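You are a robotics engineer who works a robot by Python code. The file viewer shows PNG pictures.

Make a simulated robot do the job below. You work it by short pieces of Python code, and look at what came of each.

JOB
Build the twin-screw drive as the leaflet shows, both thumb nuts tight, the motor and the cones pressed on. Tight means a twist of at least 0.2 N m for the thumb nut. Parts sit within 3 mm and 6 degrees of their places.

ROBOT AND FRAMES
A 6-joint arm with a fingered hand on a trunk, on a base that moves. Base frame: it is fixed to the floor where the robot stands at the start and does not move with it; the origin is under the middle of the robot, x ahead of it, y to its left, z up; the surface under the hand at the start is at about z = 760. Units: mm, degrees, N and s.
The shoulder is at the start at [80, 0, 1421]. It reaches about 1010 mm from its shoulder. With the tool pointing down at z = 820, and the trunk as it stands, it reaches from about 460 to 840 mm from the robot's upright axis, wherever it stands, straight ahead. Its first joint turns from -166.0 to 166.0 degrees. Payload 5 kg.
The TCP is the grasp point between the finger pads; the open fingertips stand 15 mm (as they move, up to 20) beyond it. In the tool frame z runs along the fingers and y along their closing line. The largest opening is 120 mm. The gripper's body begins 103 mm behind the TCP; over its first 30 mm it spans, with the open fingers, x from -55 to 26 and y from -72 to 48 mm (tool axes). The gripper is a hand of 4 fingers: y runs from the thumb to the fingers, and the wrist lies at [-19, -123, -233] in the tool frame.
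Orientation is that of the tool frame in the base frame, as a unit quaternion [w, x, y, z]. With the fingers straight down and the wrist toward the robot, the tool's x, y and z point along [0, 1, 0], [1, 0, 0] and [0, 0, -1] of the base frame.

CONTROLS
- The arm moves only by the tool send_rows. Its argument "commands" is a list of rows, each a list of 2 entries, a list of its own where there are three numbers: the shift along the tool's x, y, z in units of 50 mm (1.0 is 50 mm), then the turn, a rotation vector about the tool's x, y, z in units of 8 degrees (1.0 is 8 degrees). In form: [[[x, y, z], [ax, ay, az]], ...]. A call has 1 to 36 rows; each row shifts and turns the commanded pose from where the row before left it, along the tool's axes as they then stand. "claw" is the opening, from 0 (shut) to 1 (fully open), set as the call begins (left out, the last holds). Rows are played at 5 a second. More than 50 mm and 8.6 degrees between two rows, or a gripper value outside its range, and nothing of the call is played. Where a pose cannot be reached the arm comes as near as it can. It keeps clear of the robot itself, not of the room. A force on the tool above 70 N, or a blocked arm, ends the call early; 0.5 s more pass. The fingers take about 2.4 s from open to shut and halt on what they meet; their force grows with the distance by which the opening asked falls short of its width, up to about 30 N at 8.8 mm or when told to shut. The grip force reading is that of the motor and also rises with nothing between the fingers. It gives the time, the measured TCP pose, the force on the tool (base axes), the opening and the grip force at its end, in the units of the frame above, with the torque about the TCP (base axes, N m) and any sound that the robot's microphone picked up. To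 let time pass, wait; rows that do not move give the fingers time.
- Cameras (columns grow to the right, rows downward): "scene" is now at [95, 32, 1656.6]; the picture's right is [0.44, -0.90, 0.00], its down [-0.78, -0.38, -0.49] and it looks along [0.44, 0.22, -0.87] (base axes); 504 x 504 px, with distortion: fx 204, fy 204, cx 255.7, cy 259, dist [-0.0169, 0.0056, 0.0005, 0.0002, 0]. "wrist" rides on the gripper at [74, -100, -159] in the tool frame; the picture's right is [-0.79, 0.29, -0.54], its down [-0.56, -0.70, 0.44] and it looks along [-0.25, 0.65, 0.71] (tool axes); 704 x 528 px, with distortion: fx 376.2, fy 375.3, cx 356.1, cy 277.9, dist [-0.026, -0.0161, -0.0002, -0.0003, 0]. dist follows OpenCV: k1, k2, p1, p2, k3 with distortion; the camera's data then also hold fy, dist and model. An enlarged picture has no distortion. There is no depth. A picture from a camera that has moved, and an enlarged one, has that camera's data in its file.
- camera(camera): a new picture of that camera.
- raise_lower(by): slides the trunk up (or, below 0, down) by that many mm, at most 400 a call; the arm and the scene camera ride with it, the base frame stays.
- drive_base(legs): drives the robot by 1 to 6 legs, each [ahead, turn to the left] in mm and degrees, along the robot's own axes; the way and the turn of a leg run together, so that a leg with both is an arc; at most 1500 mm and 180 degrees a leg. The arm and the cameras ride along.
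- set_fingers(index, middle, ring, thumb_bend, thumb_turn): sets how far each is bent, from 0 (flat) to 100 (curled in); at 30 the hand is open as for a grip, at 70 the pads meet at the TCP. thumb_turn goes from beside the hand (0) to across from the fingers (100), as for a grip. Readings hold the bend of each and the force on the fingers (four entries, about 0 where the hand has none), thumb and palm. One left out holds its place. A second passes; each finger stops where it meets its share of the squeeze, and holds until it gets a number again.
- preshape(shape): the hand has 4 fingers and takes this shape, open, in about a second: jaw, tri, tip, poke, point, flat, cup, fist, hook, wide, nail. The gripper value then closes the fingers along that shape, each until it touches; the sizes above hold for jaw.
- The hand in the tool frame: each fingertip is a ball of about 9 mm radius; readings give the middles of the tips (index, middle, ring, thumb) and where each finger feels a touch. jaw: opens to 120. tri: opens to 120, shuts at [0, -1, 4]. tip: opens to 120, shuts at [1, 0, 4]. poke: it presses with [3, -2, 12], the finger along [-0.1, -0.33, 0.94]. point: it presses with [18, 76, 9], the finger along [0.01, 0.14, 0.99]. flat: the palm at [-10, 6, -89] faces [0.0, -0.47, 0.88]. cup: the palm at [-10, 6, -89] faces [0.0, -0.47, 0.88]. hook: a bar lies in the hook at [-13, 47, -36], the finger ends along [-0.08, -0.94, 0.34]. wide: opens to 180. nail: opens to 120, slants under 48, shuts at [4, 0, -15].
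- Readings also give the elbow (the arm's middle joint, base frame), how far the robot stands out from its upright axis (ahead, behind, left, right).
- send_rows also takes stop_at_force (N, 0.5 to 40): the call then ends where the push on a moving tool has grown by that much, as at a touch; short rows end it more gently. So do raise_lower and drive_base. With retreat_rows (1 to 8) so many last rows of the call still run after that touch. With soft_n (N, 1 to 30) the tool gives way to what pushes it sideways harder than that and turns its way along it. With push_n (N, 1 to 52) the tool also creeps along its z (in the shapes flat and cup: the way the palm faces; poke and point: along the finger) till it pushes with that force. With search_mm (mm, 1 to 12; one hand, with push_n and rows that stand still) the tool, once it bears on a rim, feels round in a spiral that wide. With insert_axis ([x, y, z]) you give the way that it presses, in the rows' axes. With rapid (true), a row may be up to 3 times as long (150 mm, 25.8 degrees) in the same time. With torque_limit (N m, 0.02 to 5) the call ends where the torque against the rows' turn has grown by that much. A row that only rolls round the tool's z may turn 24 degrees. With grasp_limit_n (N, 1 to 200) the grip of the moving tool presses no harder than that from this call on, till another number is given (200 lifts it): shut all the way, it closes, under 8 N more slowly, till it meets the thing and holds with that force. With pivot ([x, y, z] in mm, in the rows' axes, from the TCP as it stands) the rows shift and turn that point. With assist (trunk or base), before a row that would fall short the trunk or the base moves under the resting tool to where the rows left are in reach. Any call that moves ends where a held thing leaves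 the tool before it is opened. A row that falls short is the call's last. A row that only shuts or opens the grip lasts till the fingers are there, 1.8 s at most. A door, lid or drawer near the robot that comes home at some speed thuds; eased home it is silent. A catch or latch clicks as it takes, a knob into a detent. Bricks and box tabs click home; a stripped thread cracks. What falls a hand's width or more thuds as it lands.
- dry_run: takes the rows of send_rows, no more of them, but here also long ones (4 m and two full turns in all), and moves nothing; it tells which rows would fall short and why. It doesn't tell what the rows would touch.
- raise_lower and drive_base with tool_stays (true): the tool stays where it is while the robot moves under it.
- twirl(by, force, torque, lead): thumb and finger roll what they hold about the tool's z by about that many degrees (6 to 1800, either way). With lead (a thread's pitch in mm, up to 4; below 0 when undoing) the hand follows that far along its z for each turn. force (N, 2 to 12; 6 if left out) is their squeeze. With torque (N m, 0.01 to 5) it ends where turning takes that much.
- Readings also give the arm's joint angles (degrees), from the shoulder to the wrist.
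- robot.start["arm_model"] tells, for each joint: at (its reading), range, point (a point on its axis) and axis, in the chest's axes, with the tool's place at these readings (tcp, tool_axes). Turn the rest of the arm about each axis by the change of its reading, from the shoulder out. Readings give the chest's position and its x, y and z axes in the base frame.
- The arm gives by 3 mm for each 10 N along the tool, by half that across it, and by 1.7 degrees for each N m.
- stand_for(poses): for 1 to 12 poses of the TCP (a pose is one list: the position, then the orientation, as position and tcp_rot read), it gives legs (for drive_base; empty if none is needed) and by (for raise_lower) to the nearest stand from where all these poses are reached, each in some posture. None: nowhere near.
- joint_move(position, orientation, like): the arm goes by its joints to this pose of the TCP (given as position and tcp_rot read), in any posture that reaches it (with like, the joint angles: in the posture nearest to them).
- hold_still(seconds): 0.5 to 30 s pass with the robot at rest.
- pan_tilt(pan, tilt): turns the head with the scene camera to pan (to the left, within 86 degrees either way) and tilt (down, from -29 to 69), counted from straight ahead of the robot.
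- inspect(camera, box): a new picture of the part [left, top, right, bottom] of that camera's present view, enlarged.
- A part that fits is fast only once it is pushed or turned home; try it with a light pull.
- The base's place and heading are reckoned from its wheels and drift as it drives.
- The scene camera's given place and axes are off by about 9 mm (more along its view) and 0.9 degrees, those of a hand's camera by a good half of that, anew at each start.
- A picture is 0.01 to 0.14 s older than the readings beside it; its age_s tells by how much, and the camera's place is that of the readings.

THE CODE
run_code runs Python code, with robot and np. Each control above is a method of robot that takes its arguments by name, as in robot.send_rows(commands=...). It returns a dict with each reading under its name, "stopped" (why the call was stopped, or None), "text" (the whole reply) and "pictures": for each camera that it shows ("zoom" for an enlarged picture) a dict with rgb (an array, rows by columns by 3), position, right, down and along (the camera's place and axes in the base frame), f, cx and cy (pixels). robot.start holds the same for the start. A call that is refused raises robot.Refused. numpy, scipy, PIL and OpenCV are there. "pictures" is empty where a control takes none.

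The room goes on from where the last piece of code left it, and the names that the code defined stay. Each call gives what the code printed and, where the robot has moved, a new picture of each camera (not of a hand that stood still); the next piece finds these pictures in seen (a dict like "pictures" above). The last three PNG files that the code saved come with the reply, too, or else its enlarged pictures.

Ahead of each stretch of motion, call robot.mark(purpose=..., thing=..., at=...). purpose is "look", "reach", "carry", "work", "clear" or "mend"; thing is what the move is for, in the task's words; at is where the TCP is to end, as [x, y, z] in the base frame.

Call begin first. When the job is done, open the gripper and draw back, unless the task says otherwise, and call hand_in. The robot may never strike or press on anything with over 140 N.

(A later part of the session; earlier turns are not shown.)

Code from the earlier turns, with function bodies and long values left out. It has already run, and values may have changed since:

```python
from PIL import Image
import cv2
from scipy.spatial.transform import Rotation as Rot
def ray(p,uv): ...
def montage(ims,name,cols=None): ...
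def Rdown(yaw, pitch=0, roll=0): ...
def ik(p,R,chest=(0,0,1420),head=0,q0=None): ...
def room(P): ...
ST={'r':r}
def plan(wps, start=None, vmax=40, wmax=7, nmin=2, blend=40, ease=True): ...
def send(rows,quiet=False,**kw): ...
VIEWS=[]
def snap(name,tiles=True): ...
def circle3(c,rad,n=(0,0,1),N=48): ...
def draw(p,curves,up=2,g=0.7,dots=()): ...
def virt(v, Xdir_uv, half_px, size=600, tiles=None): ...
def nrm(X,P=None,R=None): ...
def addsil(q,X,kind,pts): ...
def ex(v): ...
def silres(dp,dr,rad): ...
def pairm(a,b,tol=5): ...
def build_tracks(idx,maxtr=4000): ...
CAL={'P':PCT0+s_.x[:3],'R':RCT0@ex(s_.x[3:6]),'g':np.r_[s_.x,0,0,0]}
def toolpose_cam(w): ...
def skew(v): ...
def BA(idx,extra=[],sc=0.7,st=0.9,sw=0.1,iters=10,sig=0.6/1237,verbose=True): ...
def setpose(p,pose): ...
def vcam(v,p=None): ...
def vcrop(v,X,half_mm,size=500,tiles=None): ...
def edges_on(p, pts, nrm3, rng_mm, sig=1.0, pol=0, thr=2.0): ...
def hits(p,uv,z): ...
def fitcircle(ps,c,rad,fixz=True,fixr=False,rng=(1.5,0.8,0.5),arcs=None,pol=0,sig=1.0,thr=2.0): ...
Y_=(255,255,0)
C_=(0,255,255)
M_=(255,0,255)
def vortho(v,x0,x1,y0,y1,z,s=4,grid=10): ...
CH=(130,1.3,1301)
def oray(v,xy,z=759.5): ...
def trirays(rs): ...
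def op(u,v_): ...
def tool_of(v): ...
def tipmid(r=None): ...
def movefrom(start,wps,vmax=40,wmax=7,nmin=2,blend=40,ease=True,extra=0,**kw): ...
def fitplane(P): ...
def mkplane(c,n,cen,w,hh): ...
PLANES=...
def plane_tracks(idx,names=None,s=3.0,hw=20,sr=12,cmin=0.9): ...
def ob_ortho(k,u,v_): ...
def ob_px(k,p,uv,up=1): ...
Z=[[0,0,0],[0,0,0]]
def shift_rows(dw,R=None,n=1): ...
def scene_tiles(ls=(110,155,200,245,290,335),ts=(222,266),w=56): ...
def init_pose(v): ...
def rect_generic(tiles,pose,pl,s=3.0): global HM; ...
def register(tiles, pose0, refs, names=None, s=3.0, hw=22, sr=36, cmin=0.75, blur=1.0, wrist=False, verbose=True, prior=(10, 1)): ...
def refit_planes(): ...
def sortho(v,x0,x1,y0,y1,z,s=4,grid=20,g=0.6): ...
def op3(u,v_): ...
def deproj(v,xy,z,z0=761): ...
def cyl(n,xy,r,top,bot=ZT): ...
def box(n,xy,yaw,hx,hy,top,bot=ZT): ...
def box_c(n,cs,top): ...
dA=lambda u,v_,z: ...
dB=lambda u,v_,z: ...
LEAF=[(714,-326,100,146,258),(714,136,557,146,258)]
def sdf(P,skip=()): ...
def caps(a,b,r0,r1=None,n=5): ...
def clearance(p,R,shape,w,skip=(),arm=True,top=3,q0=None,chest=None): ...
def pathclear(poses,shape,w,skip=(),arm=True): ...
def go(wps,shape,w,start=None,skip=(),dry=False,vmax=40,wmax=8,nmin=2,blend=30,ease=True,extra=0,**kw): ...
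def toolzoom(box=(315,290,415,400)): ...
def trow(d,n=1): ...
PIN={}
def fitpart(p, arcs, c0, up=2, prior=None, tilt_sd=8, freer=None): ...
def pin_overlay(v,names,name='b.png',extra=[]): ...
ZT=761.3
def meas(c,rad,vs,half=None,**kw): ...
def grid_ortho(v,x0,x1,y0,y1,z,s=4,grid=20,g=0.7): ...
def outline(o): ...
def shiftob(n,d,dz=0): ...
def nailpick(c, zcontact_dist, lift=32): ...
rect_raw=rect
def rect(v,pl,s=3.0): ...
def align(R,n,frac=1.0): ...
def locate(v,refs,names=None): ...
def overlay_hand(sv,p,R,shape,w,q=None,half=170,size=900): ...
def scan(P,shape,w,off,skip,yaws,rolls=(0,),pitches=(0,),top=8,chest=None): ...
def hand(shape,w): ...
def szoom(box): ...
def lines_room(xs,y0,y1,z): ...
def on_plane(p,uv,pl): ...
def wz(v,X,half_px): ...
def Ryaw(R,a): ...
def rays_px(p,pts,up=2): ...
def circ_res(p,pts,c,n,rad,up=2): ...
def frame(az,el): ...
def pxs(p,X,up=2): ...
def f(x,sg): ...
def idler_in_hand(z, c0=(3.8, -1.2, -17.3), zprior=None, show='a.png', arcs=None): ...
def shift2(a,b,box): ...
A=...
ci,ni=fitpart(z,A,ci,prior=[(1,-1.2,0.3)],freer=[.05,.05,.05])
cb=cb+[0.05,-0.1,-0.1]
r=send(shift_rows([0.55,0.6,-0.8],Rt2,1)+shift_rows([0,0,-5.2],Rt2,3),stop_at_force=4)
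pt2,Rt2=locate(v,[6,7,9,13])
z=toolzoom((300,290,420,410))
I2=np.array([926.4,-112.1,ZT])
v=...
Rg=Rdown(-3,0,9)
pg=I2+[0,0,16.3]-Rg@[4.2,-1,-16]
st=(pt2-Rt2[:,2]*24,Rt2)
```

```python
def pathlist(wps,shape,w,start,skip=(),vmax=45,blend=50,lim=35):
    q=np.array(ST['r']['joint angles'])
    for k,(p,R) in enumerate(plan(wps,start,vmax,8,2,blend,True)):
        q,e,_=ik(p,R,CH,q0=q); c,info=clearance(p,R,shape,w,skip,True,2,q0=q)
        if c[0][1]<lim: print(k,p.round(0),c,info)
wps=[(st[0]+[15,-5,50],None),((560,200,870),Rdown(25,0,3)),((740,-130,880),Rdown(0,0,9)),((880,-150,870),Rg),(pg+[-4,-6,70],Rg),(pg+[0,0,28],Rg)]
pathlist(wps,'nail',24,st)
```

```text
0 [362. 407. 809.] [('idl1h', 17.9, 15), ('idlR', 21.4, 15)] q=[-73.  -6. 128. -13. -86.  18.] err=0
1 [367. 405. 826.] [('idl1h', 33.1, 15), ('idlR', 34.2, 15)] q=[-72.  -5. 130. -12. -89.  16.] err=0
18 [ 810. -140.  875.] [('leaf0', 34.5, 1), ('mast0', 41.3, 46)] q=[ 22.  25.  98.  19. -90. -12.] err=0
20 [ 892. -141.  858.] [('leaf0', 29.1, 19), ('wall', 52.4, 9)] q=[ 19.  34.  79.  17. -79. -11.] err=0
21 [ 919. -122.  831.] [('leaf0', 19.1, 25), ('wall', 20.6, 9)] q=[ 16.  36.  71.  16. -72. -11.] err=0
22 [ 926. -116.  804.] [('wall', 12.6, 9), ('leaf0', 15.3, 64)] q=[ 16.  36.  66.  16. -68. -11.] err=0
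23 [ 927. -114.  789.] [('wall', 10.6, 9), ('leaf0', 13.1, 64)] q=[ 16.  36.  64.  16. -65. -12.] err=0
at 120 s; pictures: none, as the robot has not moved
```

```python
robot.mark(purpose='clear',thing='idler',at=st[0].round(0).tolist())
r=send([Z,Z]+trow([0,0,-8],1)+trow([0,0,-16],1),claw=24/120)
vA=snap('i1_placed'); ptA,RtA=locate(vA,[6,7,9,13]); print(ptA)
robot.mark(purpose='reach',thing='second idler',at=pg.round(0).tolist())
wps[-1]=(pg+[0,0,30],Rg)
r=go(wps,'nail',24,start=(ptA,RtA),vmax=45,blend=50)
v=snap('i2_hover')
try: pt,Rt=locate(v,[14,15,17],names=('leaf2','green'))
except Exception as e: print(e); init_pose(v); pt,Rt=tool_of(v)
print(pt,pg+[0,0,30],np.degrees(Rot.from_matrix(Rt@Rg.T).as_rotvec()))
q=wz(v,I2+[0,0,14],45)
Image.fromarray(draw(q,[(circle3(I2+[0,0,18],7.5),Y_),(circle3(I2+[0,0,8],11.5),C_)],2,0.6)).save('a.png')
qA=vcrop(vA,np.r_[PIN['idlL'][:2],793],30,600)
Image.fromarray(draw(qA,[(circle3(np.r_[PIN['idlL'][:2],801.5],7.5),Y_),(circle3(np.r_[PIN['idlL'][:2],791.5],11.5),C_)],1,0.6)).save('b.png')
```

```text
stopped: None | time=121.9 position=[362.1, 407.9, 808.7] ft_force=[0.1, 0.0, -0.1] moment=[0.0, -0.01, 0.05] grip_width=23.2 finger_force=0.0 finger forces=[0.1, 0.1, 0.1, 0.0, 0.1, 0.1] fingertips=[[4.1, 21.4, -14.4], [-11.2, -3.8, -54.8], [-32.0, -8.2, -65.9], [2.8, -21.8, -15.7]] joint angles=[-72.7, -5.8, 0.0, 127.7, -12.4, -85.5, 17.7] robot x, y, heading=[132.3, 2.3, -0.0] stands out=[302.0, 296.0, 470.0, 338.0]
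reg n 135 inl 134 med 0.01 [ 0.41 -0.78  0.1   0.12  0.04  0.03]
[362.27 406.79 809.23]
rows 23 worst (('wall', 10.6, 9), array([ 927., -114.,  791.])) ikerr 0.0 q5 min -99.0 q3 max 140.0 max dq 9.0
stopped: None | time=126.9 position=[925.6, -115.5, 792.9] ft_force=[-0.3, 0.0, 0.1] moment=[-0.03, 0.01, 0.03] grip_width=23.3 finger_force=0.0 finger forces=[0.0, 0.0, 0.0, 0.1, 0.0, 0.0] fingertips=[[4.1, 21.4, -14.4], [-11.2, -3.8, -54.8], [-32.0, -8.2, -65.9], [2.8, -21.8, -15.7]] joint angles=[15.7, 36.3, 0.0, 64.3, 15.9, -66.0, -11.6] robot x, y, heading=[132.3, 2.3, -0.0] stands out=[869.0, 296.0, 338.0, 338.0]
operands could not be broadcast together with shapes (0,) (3,) 
[ 925.65 -115.61  793.1 ] [ 927.31 -113.8   791.14] [-0.22  0.01  0.04]
at 127 s; pictures: scene, wrist, a.png, b.png
```

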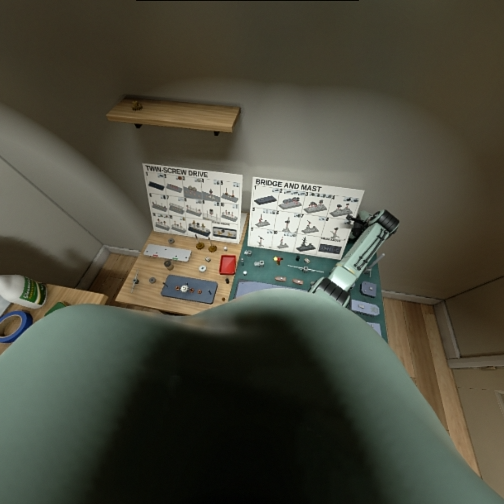

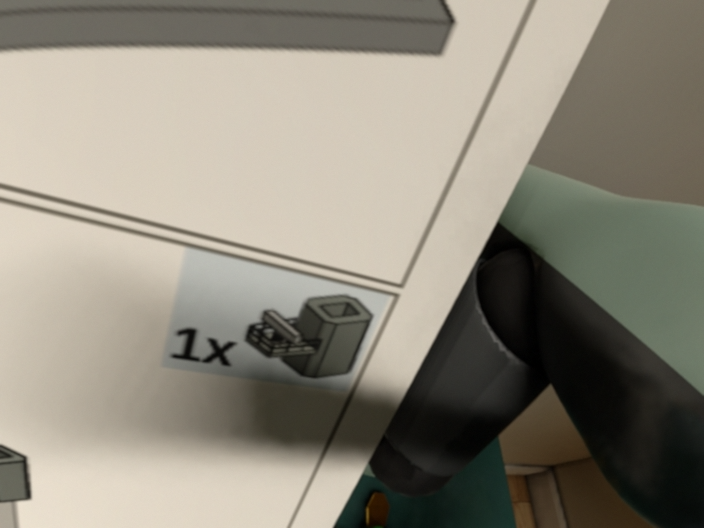

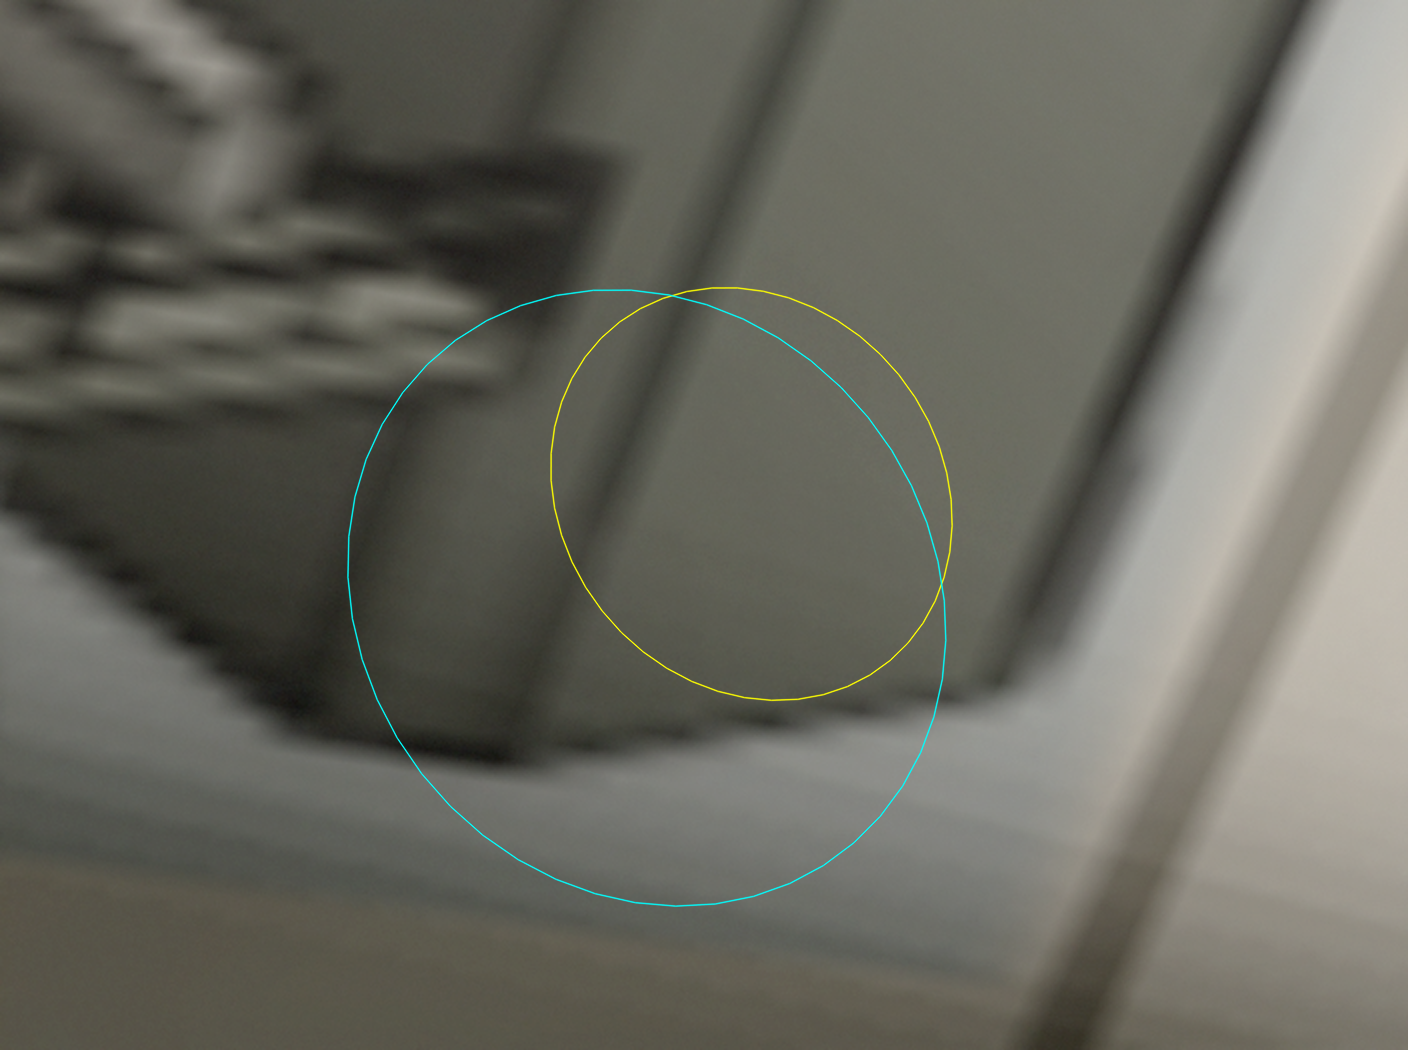

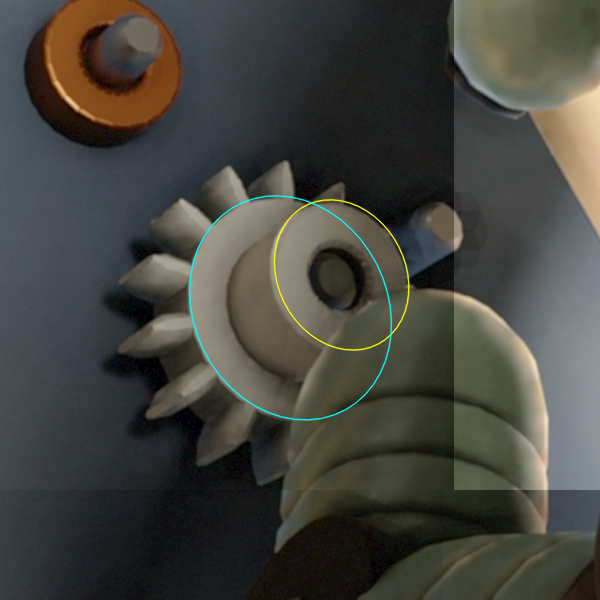

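```python
print(PLANES['leaf2'])
ims=[draw(vcam(VIEWS[i]),[(circle3(I2+[0,0,18],7.5),Y_),(circle3(I2+[0,0,8],11.5),C_)],1,0.7) for i in (14,15,17)]+[draw(vcam(v),[(circle3(I2+[0,0,18],7.5),Y_)],1,0.7)]
montage(ims,'a.png',2)
print(clearance(pt,Rt,'nail',24), clearance(pg,Rg,'nail',24,('idler2','idler2h')))
```

```text
{'o': array([ 792.29,  341.7 , 1011.15]), 'a': array([ 0.28, -0.96,  0.  ]), 'b': array([-0.48, -0.14, -0.87]), 'n': array([-0.83, -0.24,  0.5 ]), 'w': 430, 'h': 290}
([('wall', 12.7, 9), ('leaf0', 14.0, 64), ('idler2h', 23.0, 0)], 'q=[ 16.  36.  65.  16. -66. -12.] err=0') ([('wall', 10.6, 9), ('leaf0', 15.7, 64), ('mast0', 21.1, 96)], 'q=[ 16.  36.  59.  17. -61. -13.] err=0')
at 127 s; pictures: a.png
```

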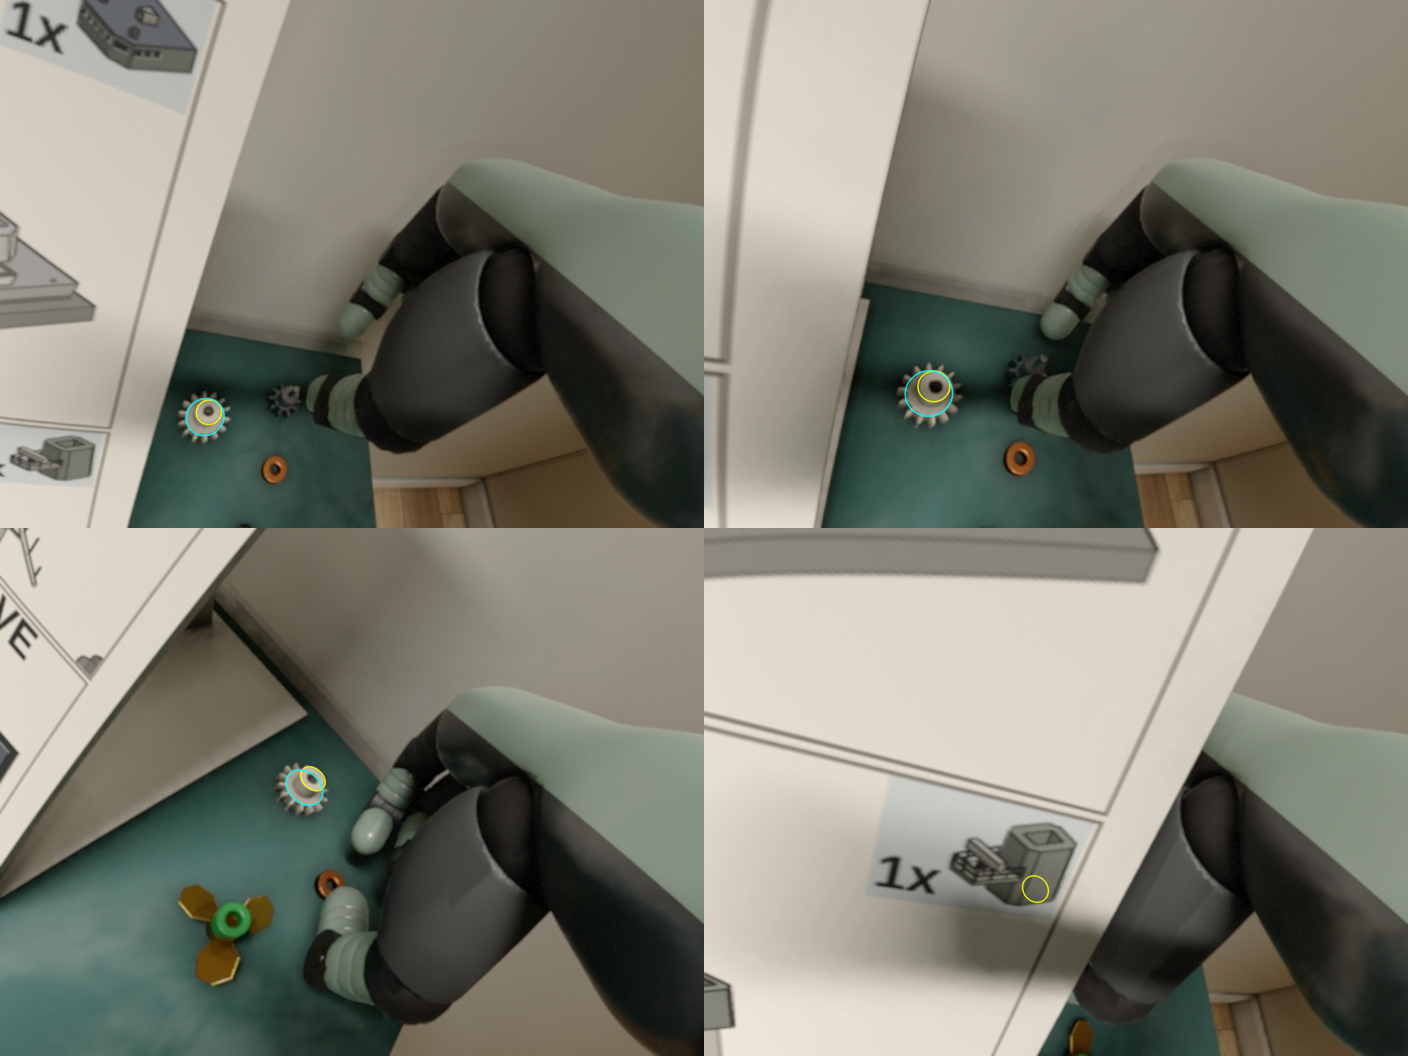

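```python
pl=dict(PLANES['leaf2']); 
def onplane(p,uv,pl):
    d=ray(p,uv); o=np.asarray(p['position']); return o+d*((pl['o']-o)@pl['n'])/(d@pl['n'])
X=onplane(vcam(v),(300,330),pl); print(X,np.linalg.norm(X-v['pose'][0]))
pl2=dict(pl); pl2['o']=X-pl['a']*45-pl['b']*50; pl2['w']=70; pl2['h']=100
ims=[]
for vv in (v,VIEWS[14],VIEWS[15]):
    o=rect_raw(vv,pl2,8.0); ims.append(np.clip(o[0]*(255/o[0].max()),0,255).astype(np.uint8))
montage(ims,'a.png')
qs=[vcrop(vv,[862,-153,766],25,450) for vv in (v,VIEWS[17],VIEWS[15])]
montage([draw(q,[],1,0.6) for q in qs],'b.png')
```

```text
[856.68 -73.45 915.61] 51.33181267908193
at 127 s; pictures: a.png, b.png
```

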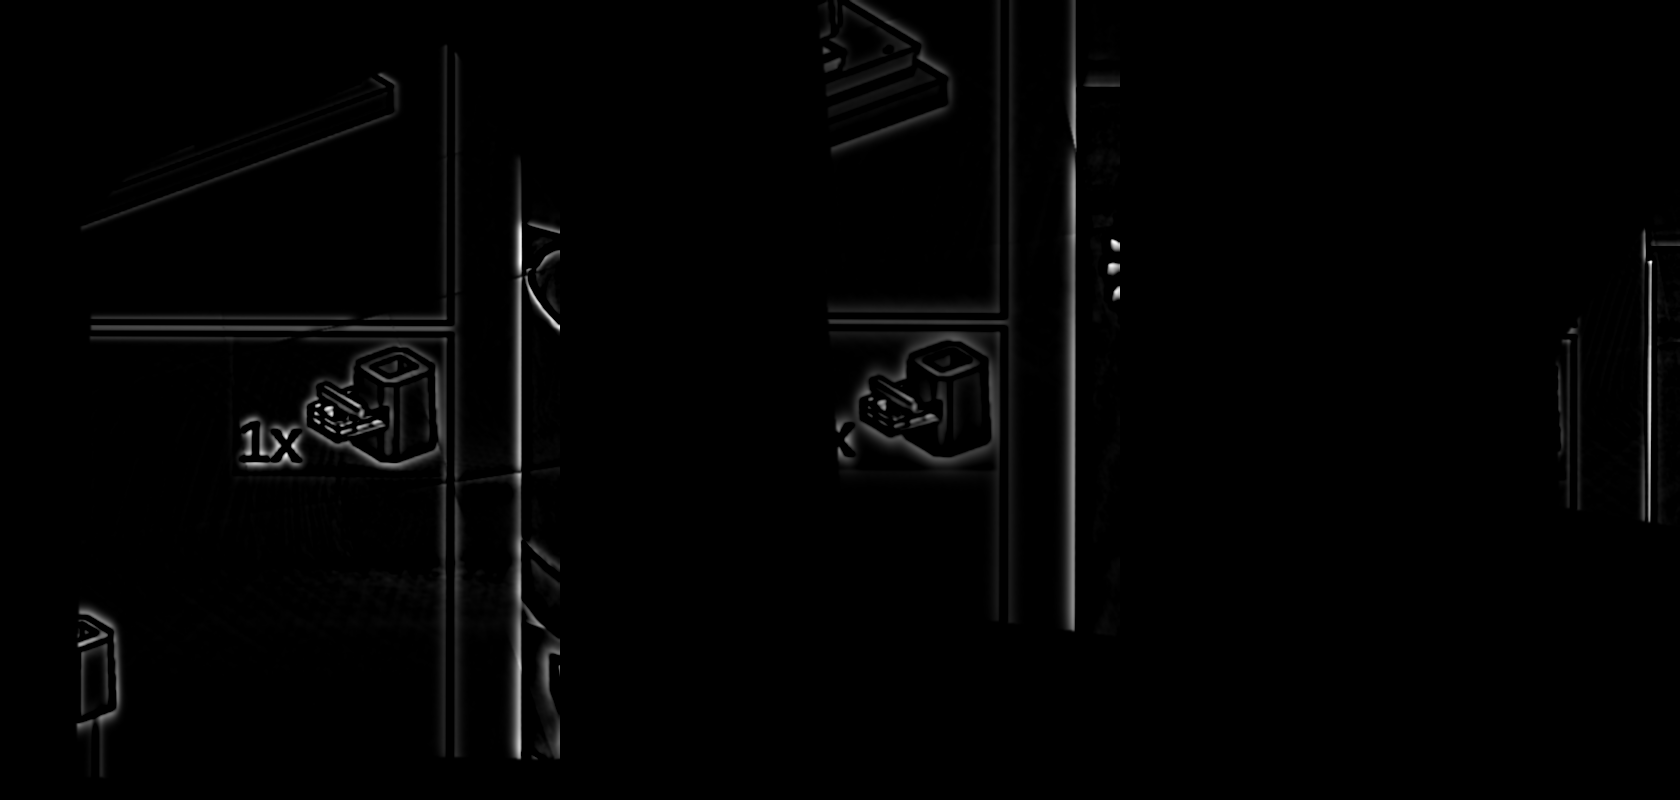

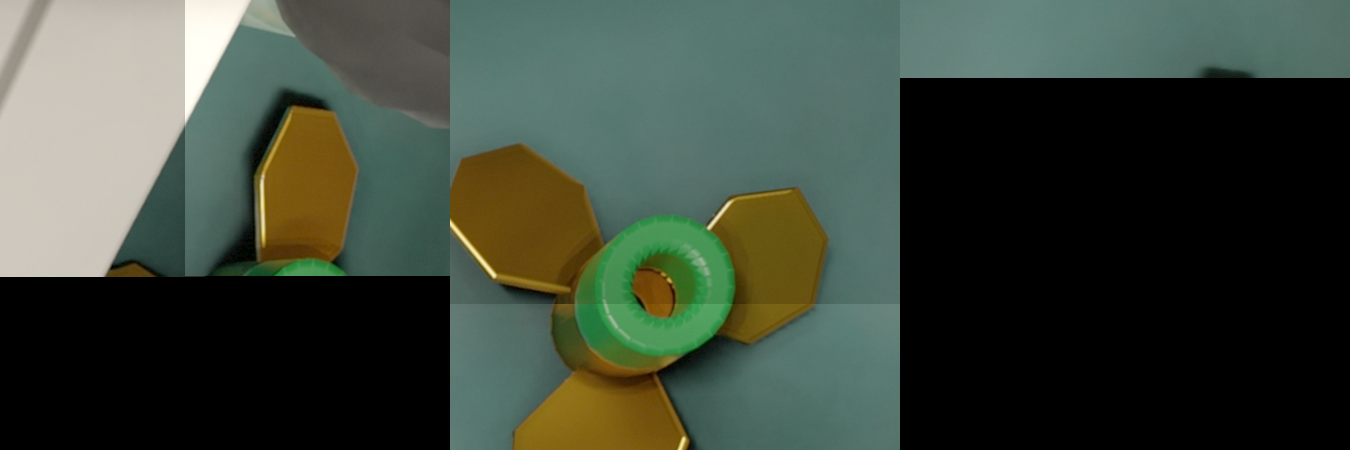

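```python
a_=rect_raw(v,pl2,8.0)[0]; b_=rect_raw(VIEWS[14],pl2,8.0)[0]
a_=cv2.GaussianBlur(a_,(0,0),2); b_=cv2.GaussianBlur(b_,(0,0),1)
Pw=[];D=[]
for (u,w) in [(385,95),(435,325),(390,370),(335,410),(410,440)]:
    hw=28; cc=cv2.matchTemplate(a_[w-hw-14:w+hw+15,u-hw-14:u+hw+15],b_[w-hw:w+hw+1,u-hw:u+hw+1],cv2.TM_CCOEFF_NORMED); _,mx,_,(x,y)=cv2.minMaxLoc(cc)
    dx=.5*(cc[y,x-1]-cc[y,x+1])/(cc[y,x-1]-2*mx+cc[y,x+1]); dy=.5*(cc[y-1,x]-cc[y+1,x])/(cc[y-1,x]-2*mx+cc[y+1,x])
    print(u,w,x-14+dx,y-14+dy,mx)
    Pw.append(pl2['o']+u/8*pl['a']+w/8*pl['b']); Q=Pw[-1]+(x-14+dx)/8*pl['a']+(y-14+dy)/8*pl['b']; d=Q-v['pose'][0]; D.append(d/np.linalg.norm(d))
Cn,res=trirays(list(zip(Pw,D))); print(Cn-v['pose'][0],res)
for i in (14,15,17):
    q=vcrop(VIEWS[i],I2+[0,0,12],22,400); print(i,fitcircle([q],I2+[0,0,8],11.47,rng=(1.5,.8,.4),fixr=True),fitcircle([q],I2+[0,0,18],7.55,rng=(1.5,.8,.4),fixr=True))
```

```text
385 95 6.9589944 7.7825 0.9416859149932861
435 325 6.543346 6.3210773 0.9627121686935425
390 370 6.7979326 6.1723194 0.9501948952674866
335 410 6.9959836 6.1835527 0.97496098279953
410 440 6.762173 5.8111997 0.9518895149230957
[-0.02  0.98  0.9 ] [0.02, 0.02, 0.01, 0.03, 0.01]
14 (array([ 926.93, -111.92,  769.3 ]), 11.47, (np.float64(0.03), 72)) (array([ 926.88, -111.93,  779.3 ]), 7.55, (np.float64(0.06), 84))
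15 (array([ 926.67, -113.2 ,  769.3 ]), 11.47, (np.float64(0.04), 73)) (array([ 926.52, -113.16,  779.3 ]), 7.55, (np.float64(0.07), 80))
17 (array([ 926.34, -112.24,  769.3 ]), 11.47, (np.float64(0.06), 63)) (array([ 926.04, -112.3 ,  779.3 ]), 7.55, (np.float64(0.07), 80))
at 127 s; pictures: none, as the robot has not moved
```

```python
v['pose']=(Cn,v['pose'][1]); pt,Rt=tool_of(v); I2=np.array([926.9,-111.9,ZT])
def leafedge(p,R,X):
    C=p+R@CAL['P']; d=X-C; t=((pl['o']-C)@pl['n'])/(d@pl['n']); return round(float(room(C+t*d)[1]+332),1)
for yaw in (10,15,20,25,30,35):
    for ro in (0,2,4):
        R=Rdown(yaw,1.5,ro); p=I2+[0,0,16.3]-R@[4.3,-1,-16]
        print(yaw,ro,clearance(p,R,'nail',22,('idler2','idler2h')),leafedge(p+[0,0,10],R,I2+[0,0,15]))
```

```text
10 0 ([('leaf0', 7.8, 64), ('wall', 7.8, 9), ('propGb', 17.7, 19)], 'q=[ 15.  37.  59.  17. -61. -29.] err=0') 20.4
10 2 ([('wall', 8.0, 9), ('leaf0', 11.4, 64), ('propGb', 17.4, 19)], 'q=[ 16.  37.  58.  20. -61. -29.] err=0') 16.1
10 4 ([('wall', 8.1, 9), ('leaf0', 15.1, 64), ('propGb', 17.1, 19)], 'q=[ 16.  38.  56.  22. -61. -30.] err=0') 11.9
15 0 ([('wall', 7.7, 9), ('leaf0', 11.2, 64), ('propGb', 16.0, 19)], 'q=[ 16.  38.  56.  21. -62. -35.] err=0') 12.4
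15 2 ([('wall', 7.7, 9), ('leaf0', 15.1, 64), ('propGb', 15.8, 19)], 'q=[ 16.  39.  55.  23. -62. -36.] err=0') 8.4
15 4 ([('wall', 7.7, 9), ('propGb', 15.5, 19), ('mast0', 16.9, 96)], 'q=[ 17.  40.  53.  25. -62. -36.] err=0') 4.5
20 0 ([('wall', 7.9, 9), ('propGb', 14.8, 19), ('leaf0', 14.9, 64)], 'q=[ 16.  40.  53.  25. -63. -42.] err=0') 4.7
20 2 ([('wall', 7.9, 9), ('propGb', 14.6, 19), ('mast0', 18.7, 96)], 'q=[ 17.  41.  51.  26. -63. -42.] err=0') 1.0
20 4 ([('wall', 7.8, 9), ('propGb', 14.5, 19), ('mast0', 17.0, 96)], 'q=[ 18.  42.  49.  28. -63. -43.] err=0') -2.7
25 0 ([('wall', 7.5, 44), ('propGb', 14.1, 19), ('leaf0', 18.8, 64)], 'q=[ 17.  42.  50.  28. -64. -48.] err=0') -2.7
25 2 ([('wall', 7.1, 44), ('propGb', 14.0, 19), ('mast0', 19.4, 96)], 'q=[ 18.  43.  47.  29. -64. -49.] err=0') -6.2
25 4 ([('wall', 6.8, 44), ('propGb', 13.9, 19), ('mast0', 18.9, 96)], 'q=[ 18.  44.  45.  31. -64. -49.] err=0') -9.7
30 0 ([('wall', 5.5, 59), ('propGb', 14.0, 19), ('mast0', 21.6, 96)], 'q=[ 18.  44.  46.  31. -65. -55.] err=0') -9.9
30 2 ([('wall', 5.0, 59), ('propGb', 14.0, 19), ('mast0', 22.0, 96)], 'q=[ 18.  45.  43.  32. -65. -55.] err=0') -13.2
30 4 ([('wall', 4.5, 59), ('propGb', 13.9, 19), ('mast0', 22.6, 96)], 'q=[ 19.  47.  39.  34. -65. -56.] err=0') -16.6
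35 0 ([('wall', 3.3, 59), ('propGb', 14.4, 19), ('propG', 24.3, 19)], 'q=[ 18.  46.  40.  33. -65. -61.] err=0') -17.0
35 2 ([('wall', 2.6, 59), ('propGb', 14.4, 19), ('propG', 24.4, 19)], 'q=[ 19.  48.  37.  35. -65. -62.] err=0') -20.2
35 4 ([('wall', 1.9, 59), ('propGb', 14.4, 19), ('propG', 24.5, 19)], 'q=[ 19.  51.  32.  36. -65. -63.] err=0') -23.3
at 127 s; pictures: none, as the robot has not moved
```

```python
Rg=Rdown(25,1.5,1); pg=I2+[0,0,16.3]-Rg@[4.3,-1,-16]
r=go([(pg+[-0.5,-0.5,11],Rg)],'nail',23,start=(pt,Rt),skip=('idler2','idler2h'),stop_at_force=4)
v=snap('i2_low')
try: pt,Rt=locate(v,[14,15,17],names=('leaf2','green'))
except Exception as e: print(e); init_pose(v); pt,Rt=tool_of(v)
print(pt,pg+[-0.5,-0.5,11],np.degrees(Rot.from_matrix(Rt@Rg.T).as_rotvec()))
q=wz(v,I2+[0,0,14],50)
Image.fromarray(draw(q,[(circle3(I2+[0,0,18],7.5),Y_),(circle3(I2+[0,0,8],11.5),C_)],2,0.6)).save('a.png')
```

```text
rows 6 worst (('wall', 7.9, 44), array([ 929., -115.,  773.])) ikerr 0.0 q5 min -66.0 q3 max 65.0 max dq 9.0
stopped: None | time=128.5 position=[931.1, -115.9, 770.6] ft_force=[0.9, 0.1, -0.4] moment=[0.0, -0.03, -0.01] grip_width=23.3 finger_force=0.0 finger forces=[0.0, 0.0, 0.0, 0.0, 0.1, 0.1] fingertips=[[4.1, 21.4, -14.4], [-11.2, -3.8, -54.8], [-32.0, -8.2, -65.9], [2.8, -21.8, -15.7]] joint angles=[17.4, 42.0, 0.0, 50.5, 28.1, -65.2, -47.5] robot x, y, heading=[132.3, 2.3, -0.0] stands out=[867.0, 296.0, 338.0, 338.0]
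operands could not be broadcast together with shapes (0,) (3,) 
[ 930.75 -116.32  771.71] [ 929.38 -115.44  772.56] [-0.02 -0.15 -0.22]
at 129 s; pictures: scene, wrist, a.png
```

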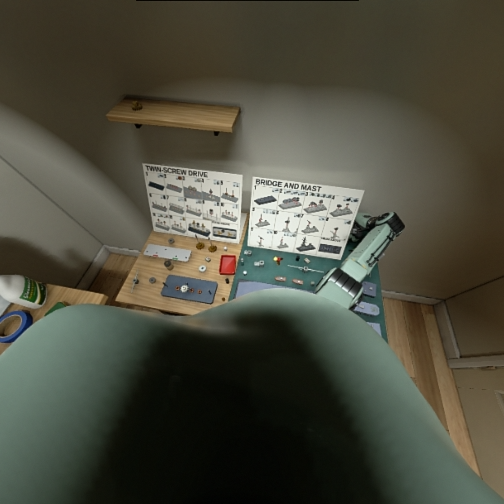

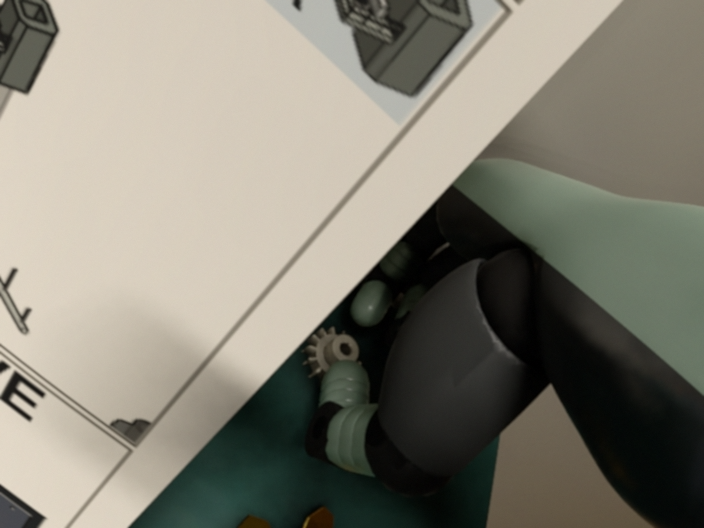

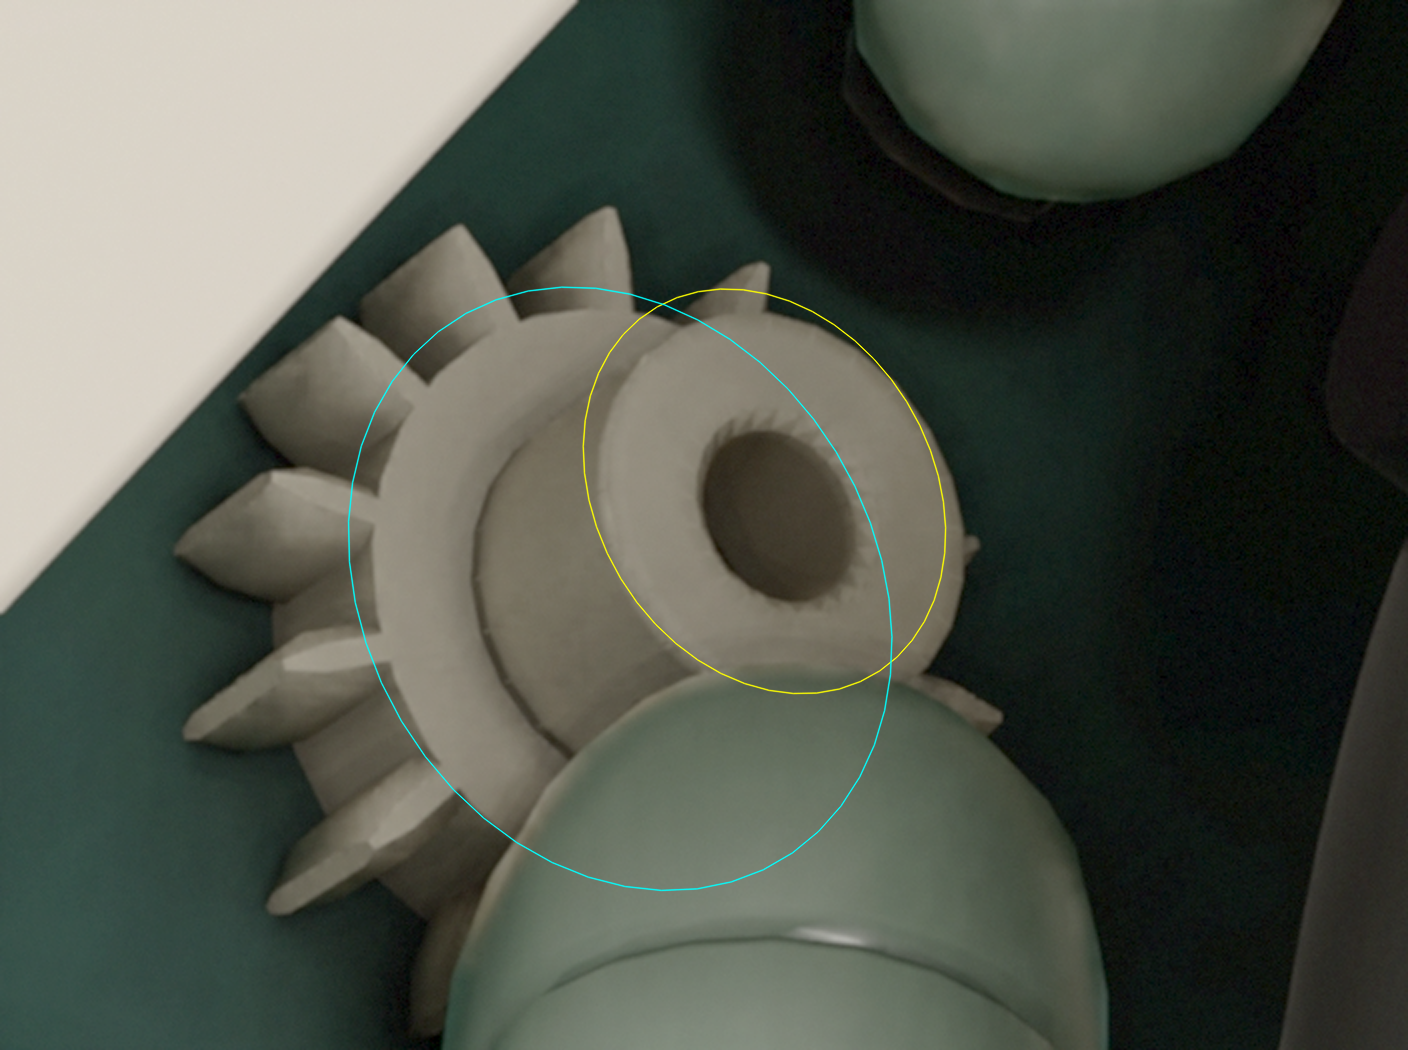

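```python
c2,rr2,qq=fitcircle([q],I2+[-1,-0.5,8],11.47,rng=(1.5,0.8,0.4),fixr=False,arcs=[(30,200)]); print(c2,rr2,qq)
c,rr,qq=fitcircle([q],I2+[-1,-0.5,18],7.6,rng=(1.5,0.8,0.4),fixr=False); print(c,rr,qq)
Image.fromarray(draw(q,[(circle3(c,rr),Y_),(circle3(c2,rr2),C_)],2,0.6)).save('a.png')
print(Rt.T@(np.r_[c2[:2],ZT+16.3]-pt),Rt.T@(np.r_[c[:2],ZT+16.3]-pt))
```

```text
[ 927.11 -112.99  769.3 ] 11.412139050316005 (np.float64(0.02), 35)
[ 926.83 -112.98  779.3 ] 7.5615257633413915 (np.float64(0.07), 68)
[ 4.64 -1.74 -5.86] [ 4.76 -1.99 -5.87]
at 129 s; pictures: a.png
```

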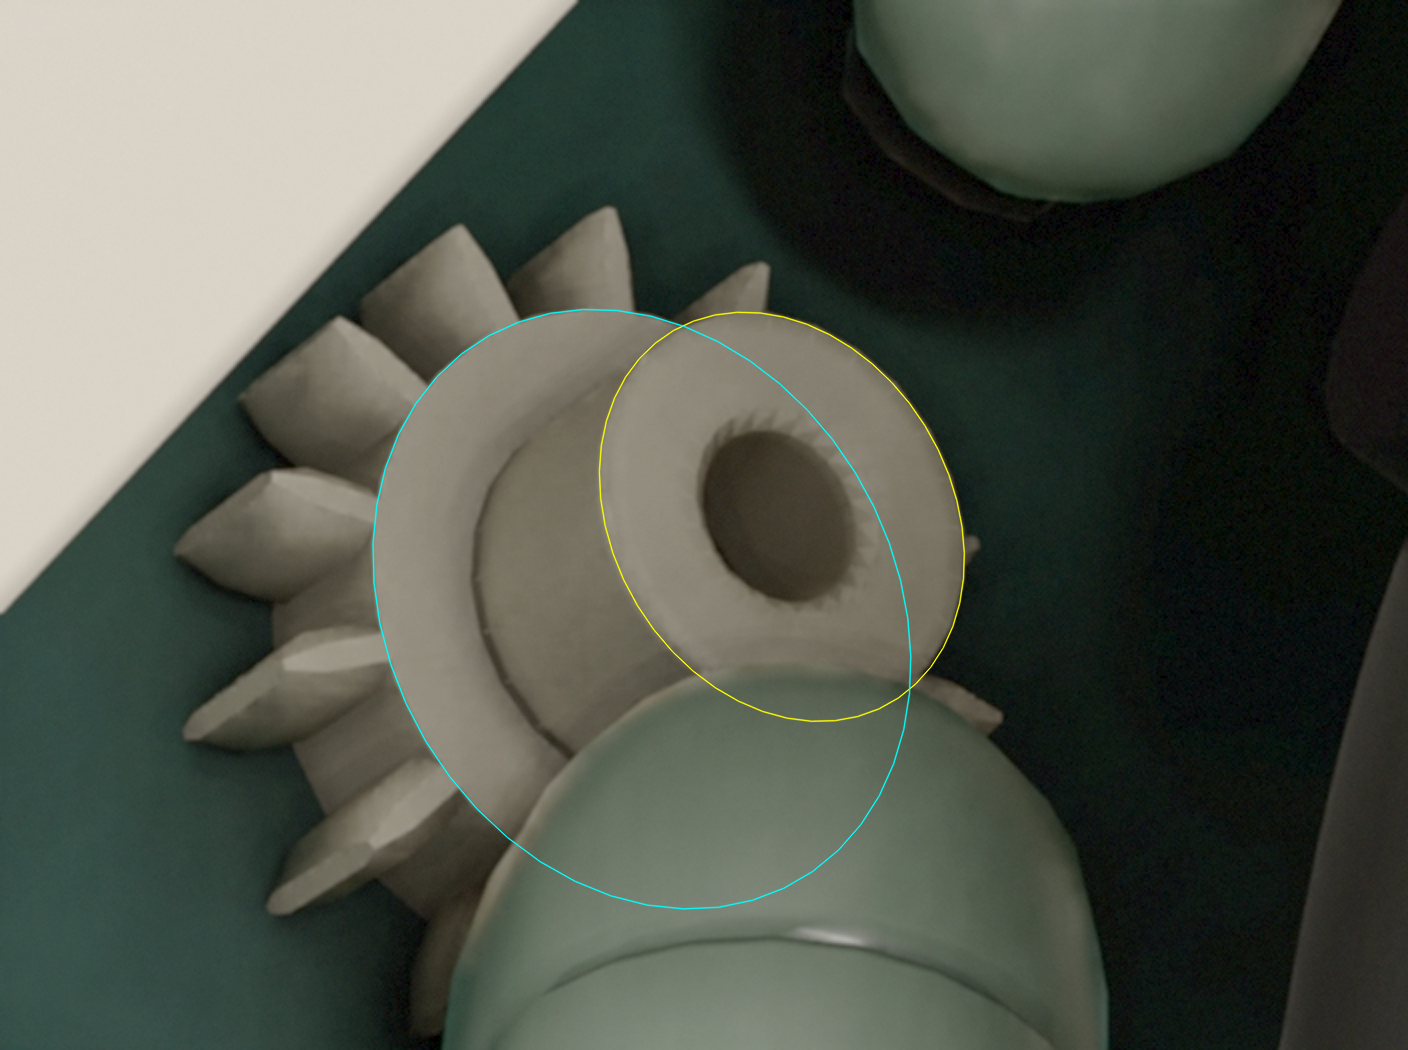

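```python
r=send(shift_rows(Rt@[0.1,-0.3,0]+[0,0,-9],Rt,3),claw=19/120,stop_at_force=4)
r=send([Z]*4,push_n=4); print(r['touch'])
r=send([Z]*5,claw=0,grasp_limit_n=5,push_n=4); print(r['touch'])
z=toolzoom((300,290,420,410))
Image.fromarray(draw(z,[(circle3(ci+dz*ni,rad,ni),col) for (_,rad,dz),col in zip(A,(Y_,M_,C_))],2,0.6)).save('a.png')
```

```text
stopped: None | time=129.5 position=[930.5, -116.7, 762.4] ft_force=[-1.0, 0.6, -0.5] moment=[-0.03, 0.04, 0.03] grip_width=19.5 finger_force=0.0 finger forces=[0.1, 0.0, 0.0, 0.0, 0.1, 0.0] fingertips=[[3.4, 18.7, -14.9], [-12.3, -5.1, -56.1], [-33.2, -8.1, -64.6], [2.6, -20.0, -16.0]] joint angles=[17.5, 42.1, 0.0, 48.8, 28.4, -63.9, -48.2] robot x, y, heading=[132.3, 2.3, -0.0] stands out=[865.0, 296.0, 338.0, 338.0]
stopped: None | time=130.6 position=[929.1, -114.5, 761.3] ft_force=[-1.1, 0.1, 4.1] moment=[-0.04, 0.01, 0.0] grip_width=19.7 finger_force=0.0 finger forces=[0.3, 0.0, 0.1, 0.0, 3.4, 0.0] fingertips=[[3.4, 18.7, -14.9], [-11.9, -4.9, -55.4], [-33.2, -8.1, -64.6], [2.1, -18.9, -17.8]] joint angles=[17.5, 42.2, 0.0, 48.4, 28.5, -63.5, -48.4] robot x, y, heading=[132.3, 2.3, -0.0] stands out=[865.0, 296.0, 338.0, 338.0]
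[None, None, None, [-1.7, -12.1, -7.0]]
stopped: None | time=132.1 position=[929.3, -115.5, 760.1] ft_force=[1.0, 0.4, 4.0] moment=[0.03, 0.01, -0.01] grip_width=12.7 finger_force=4.6 finger forces=[5.4, 0.1, 0.1, 0.0, 3.9, 0.1] fingertips=[[4.8, 14.4, -16.1], [-12.3, -3.6, -65.3], [-32.9, -7.2, -73.7], [3.4, -16.4, -18.2]] joint angles=[17.5, 42.2, 0.0, 48.2, 28.6, -63.3, -48.5] robot x, y, heading=[132.3, 2.3, -0.0] stands out=[862.0, 296.0, 338.0, 338.0]
[[7.8, 7.4, -12.2], None, None, [2.7, -10.5, -15.4]]
at 132 s; pictures: scene, wrist, a.png
```

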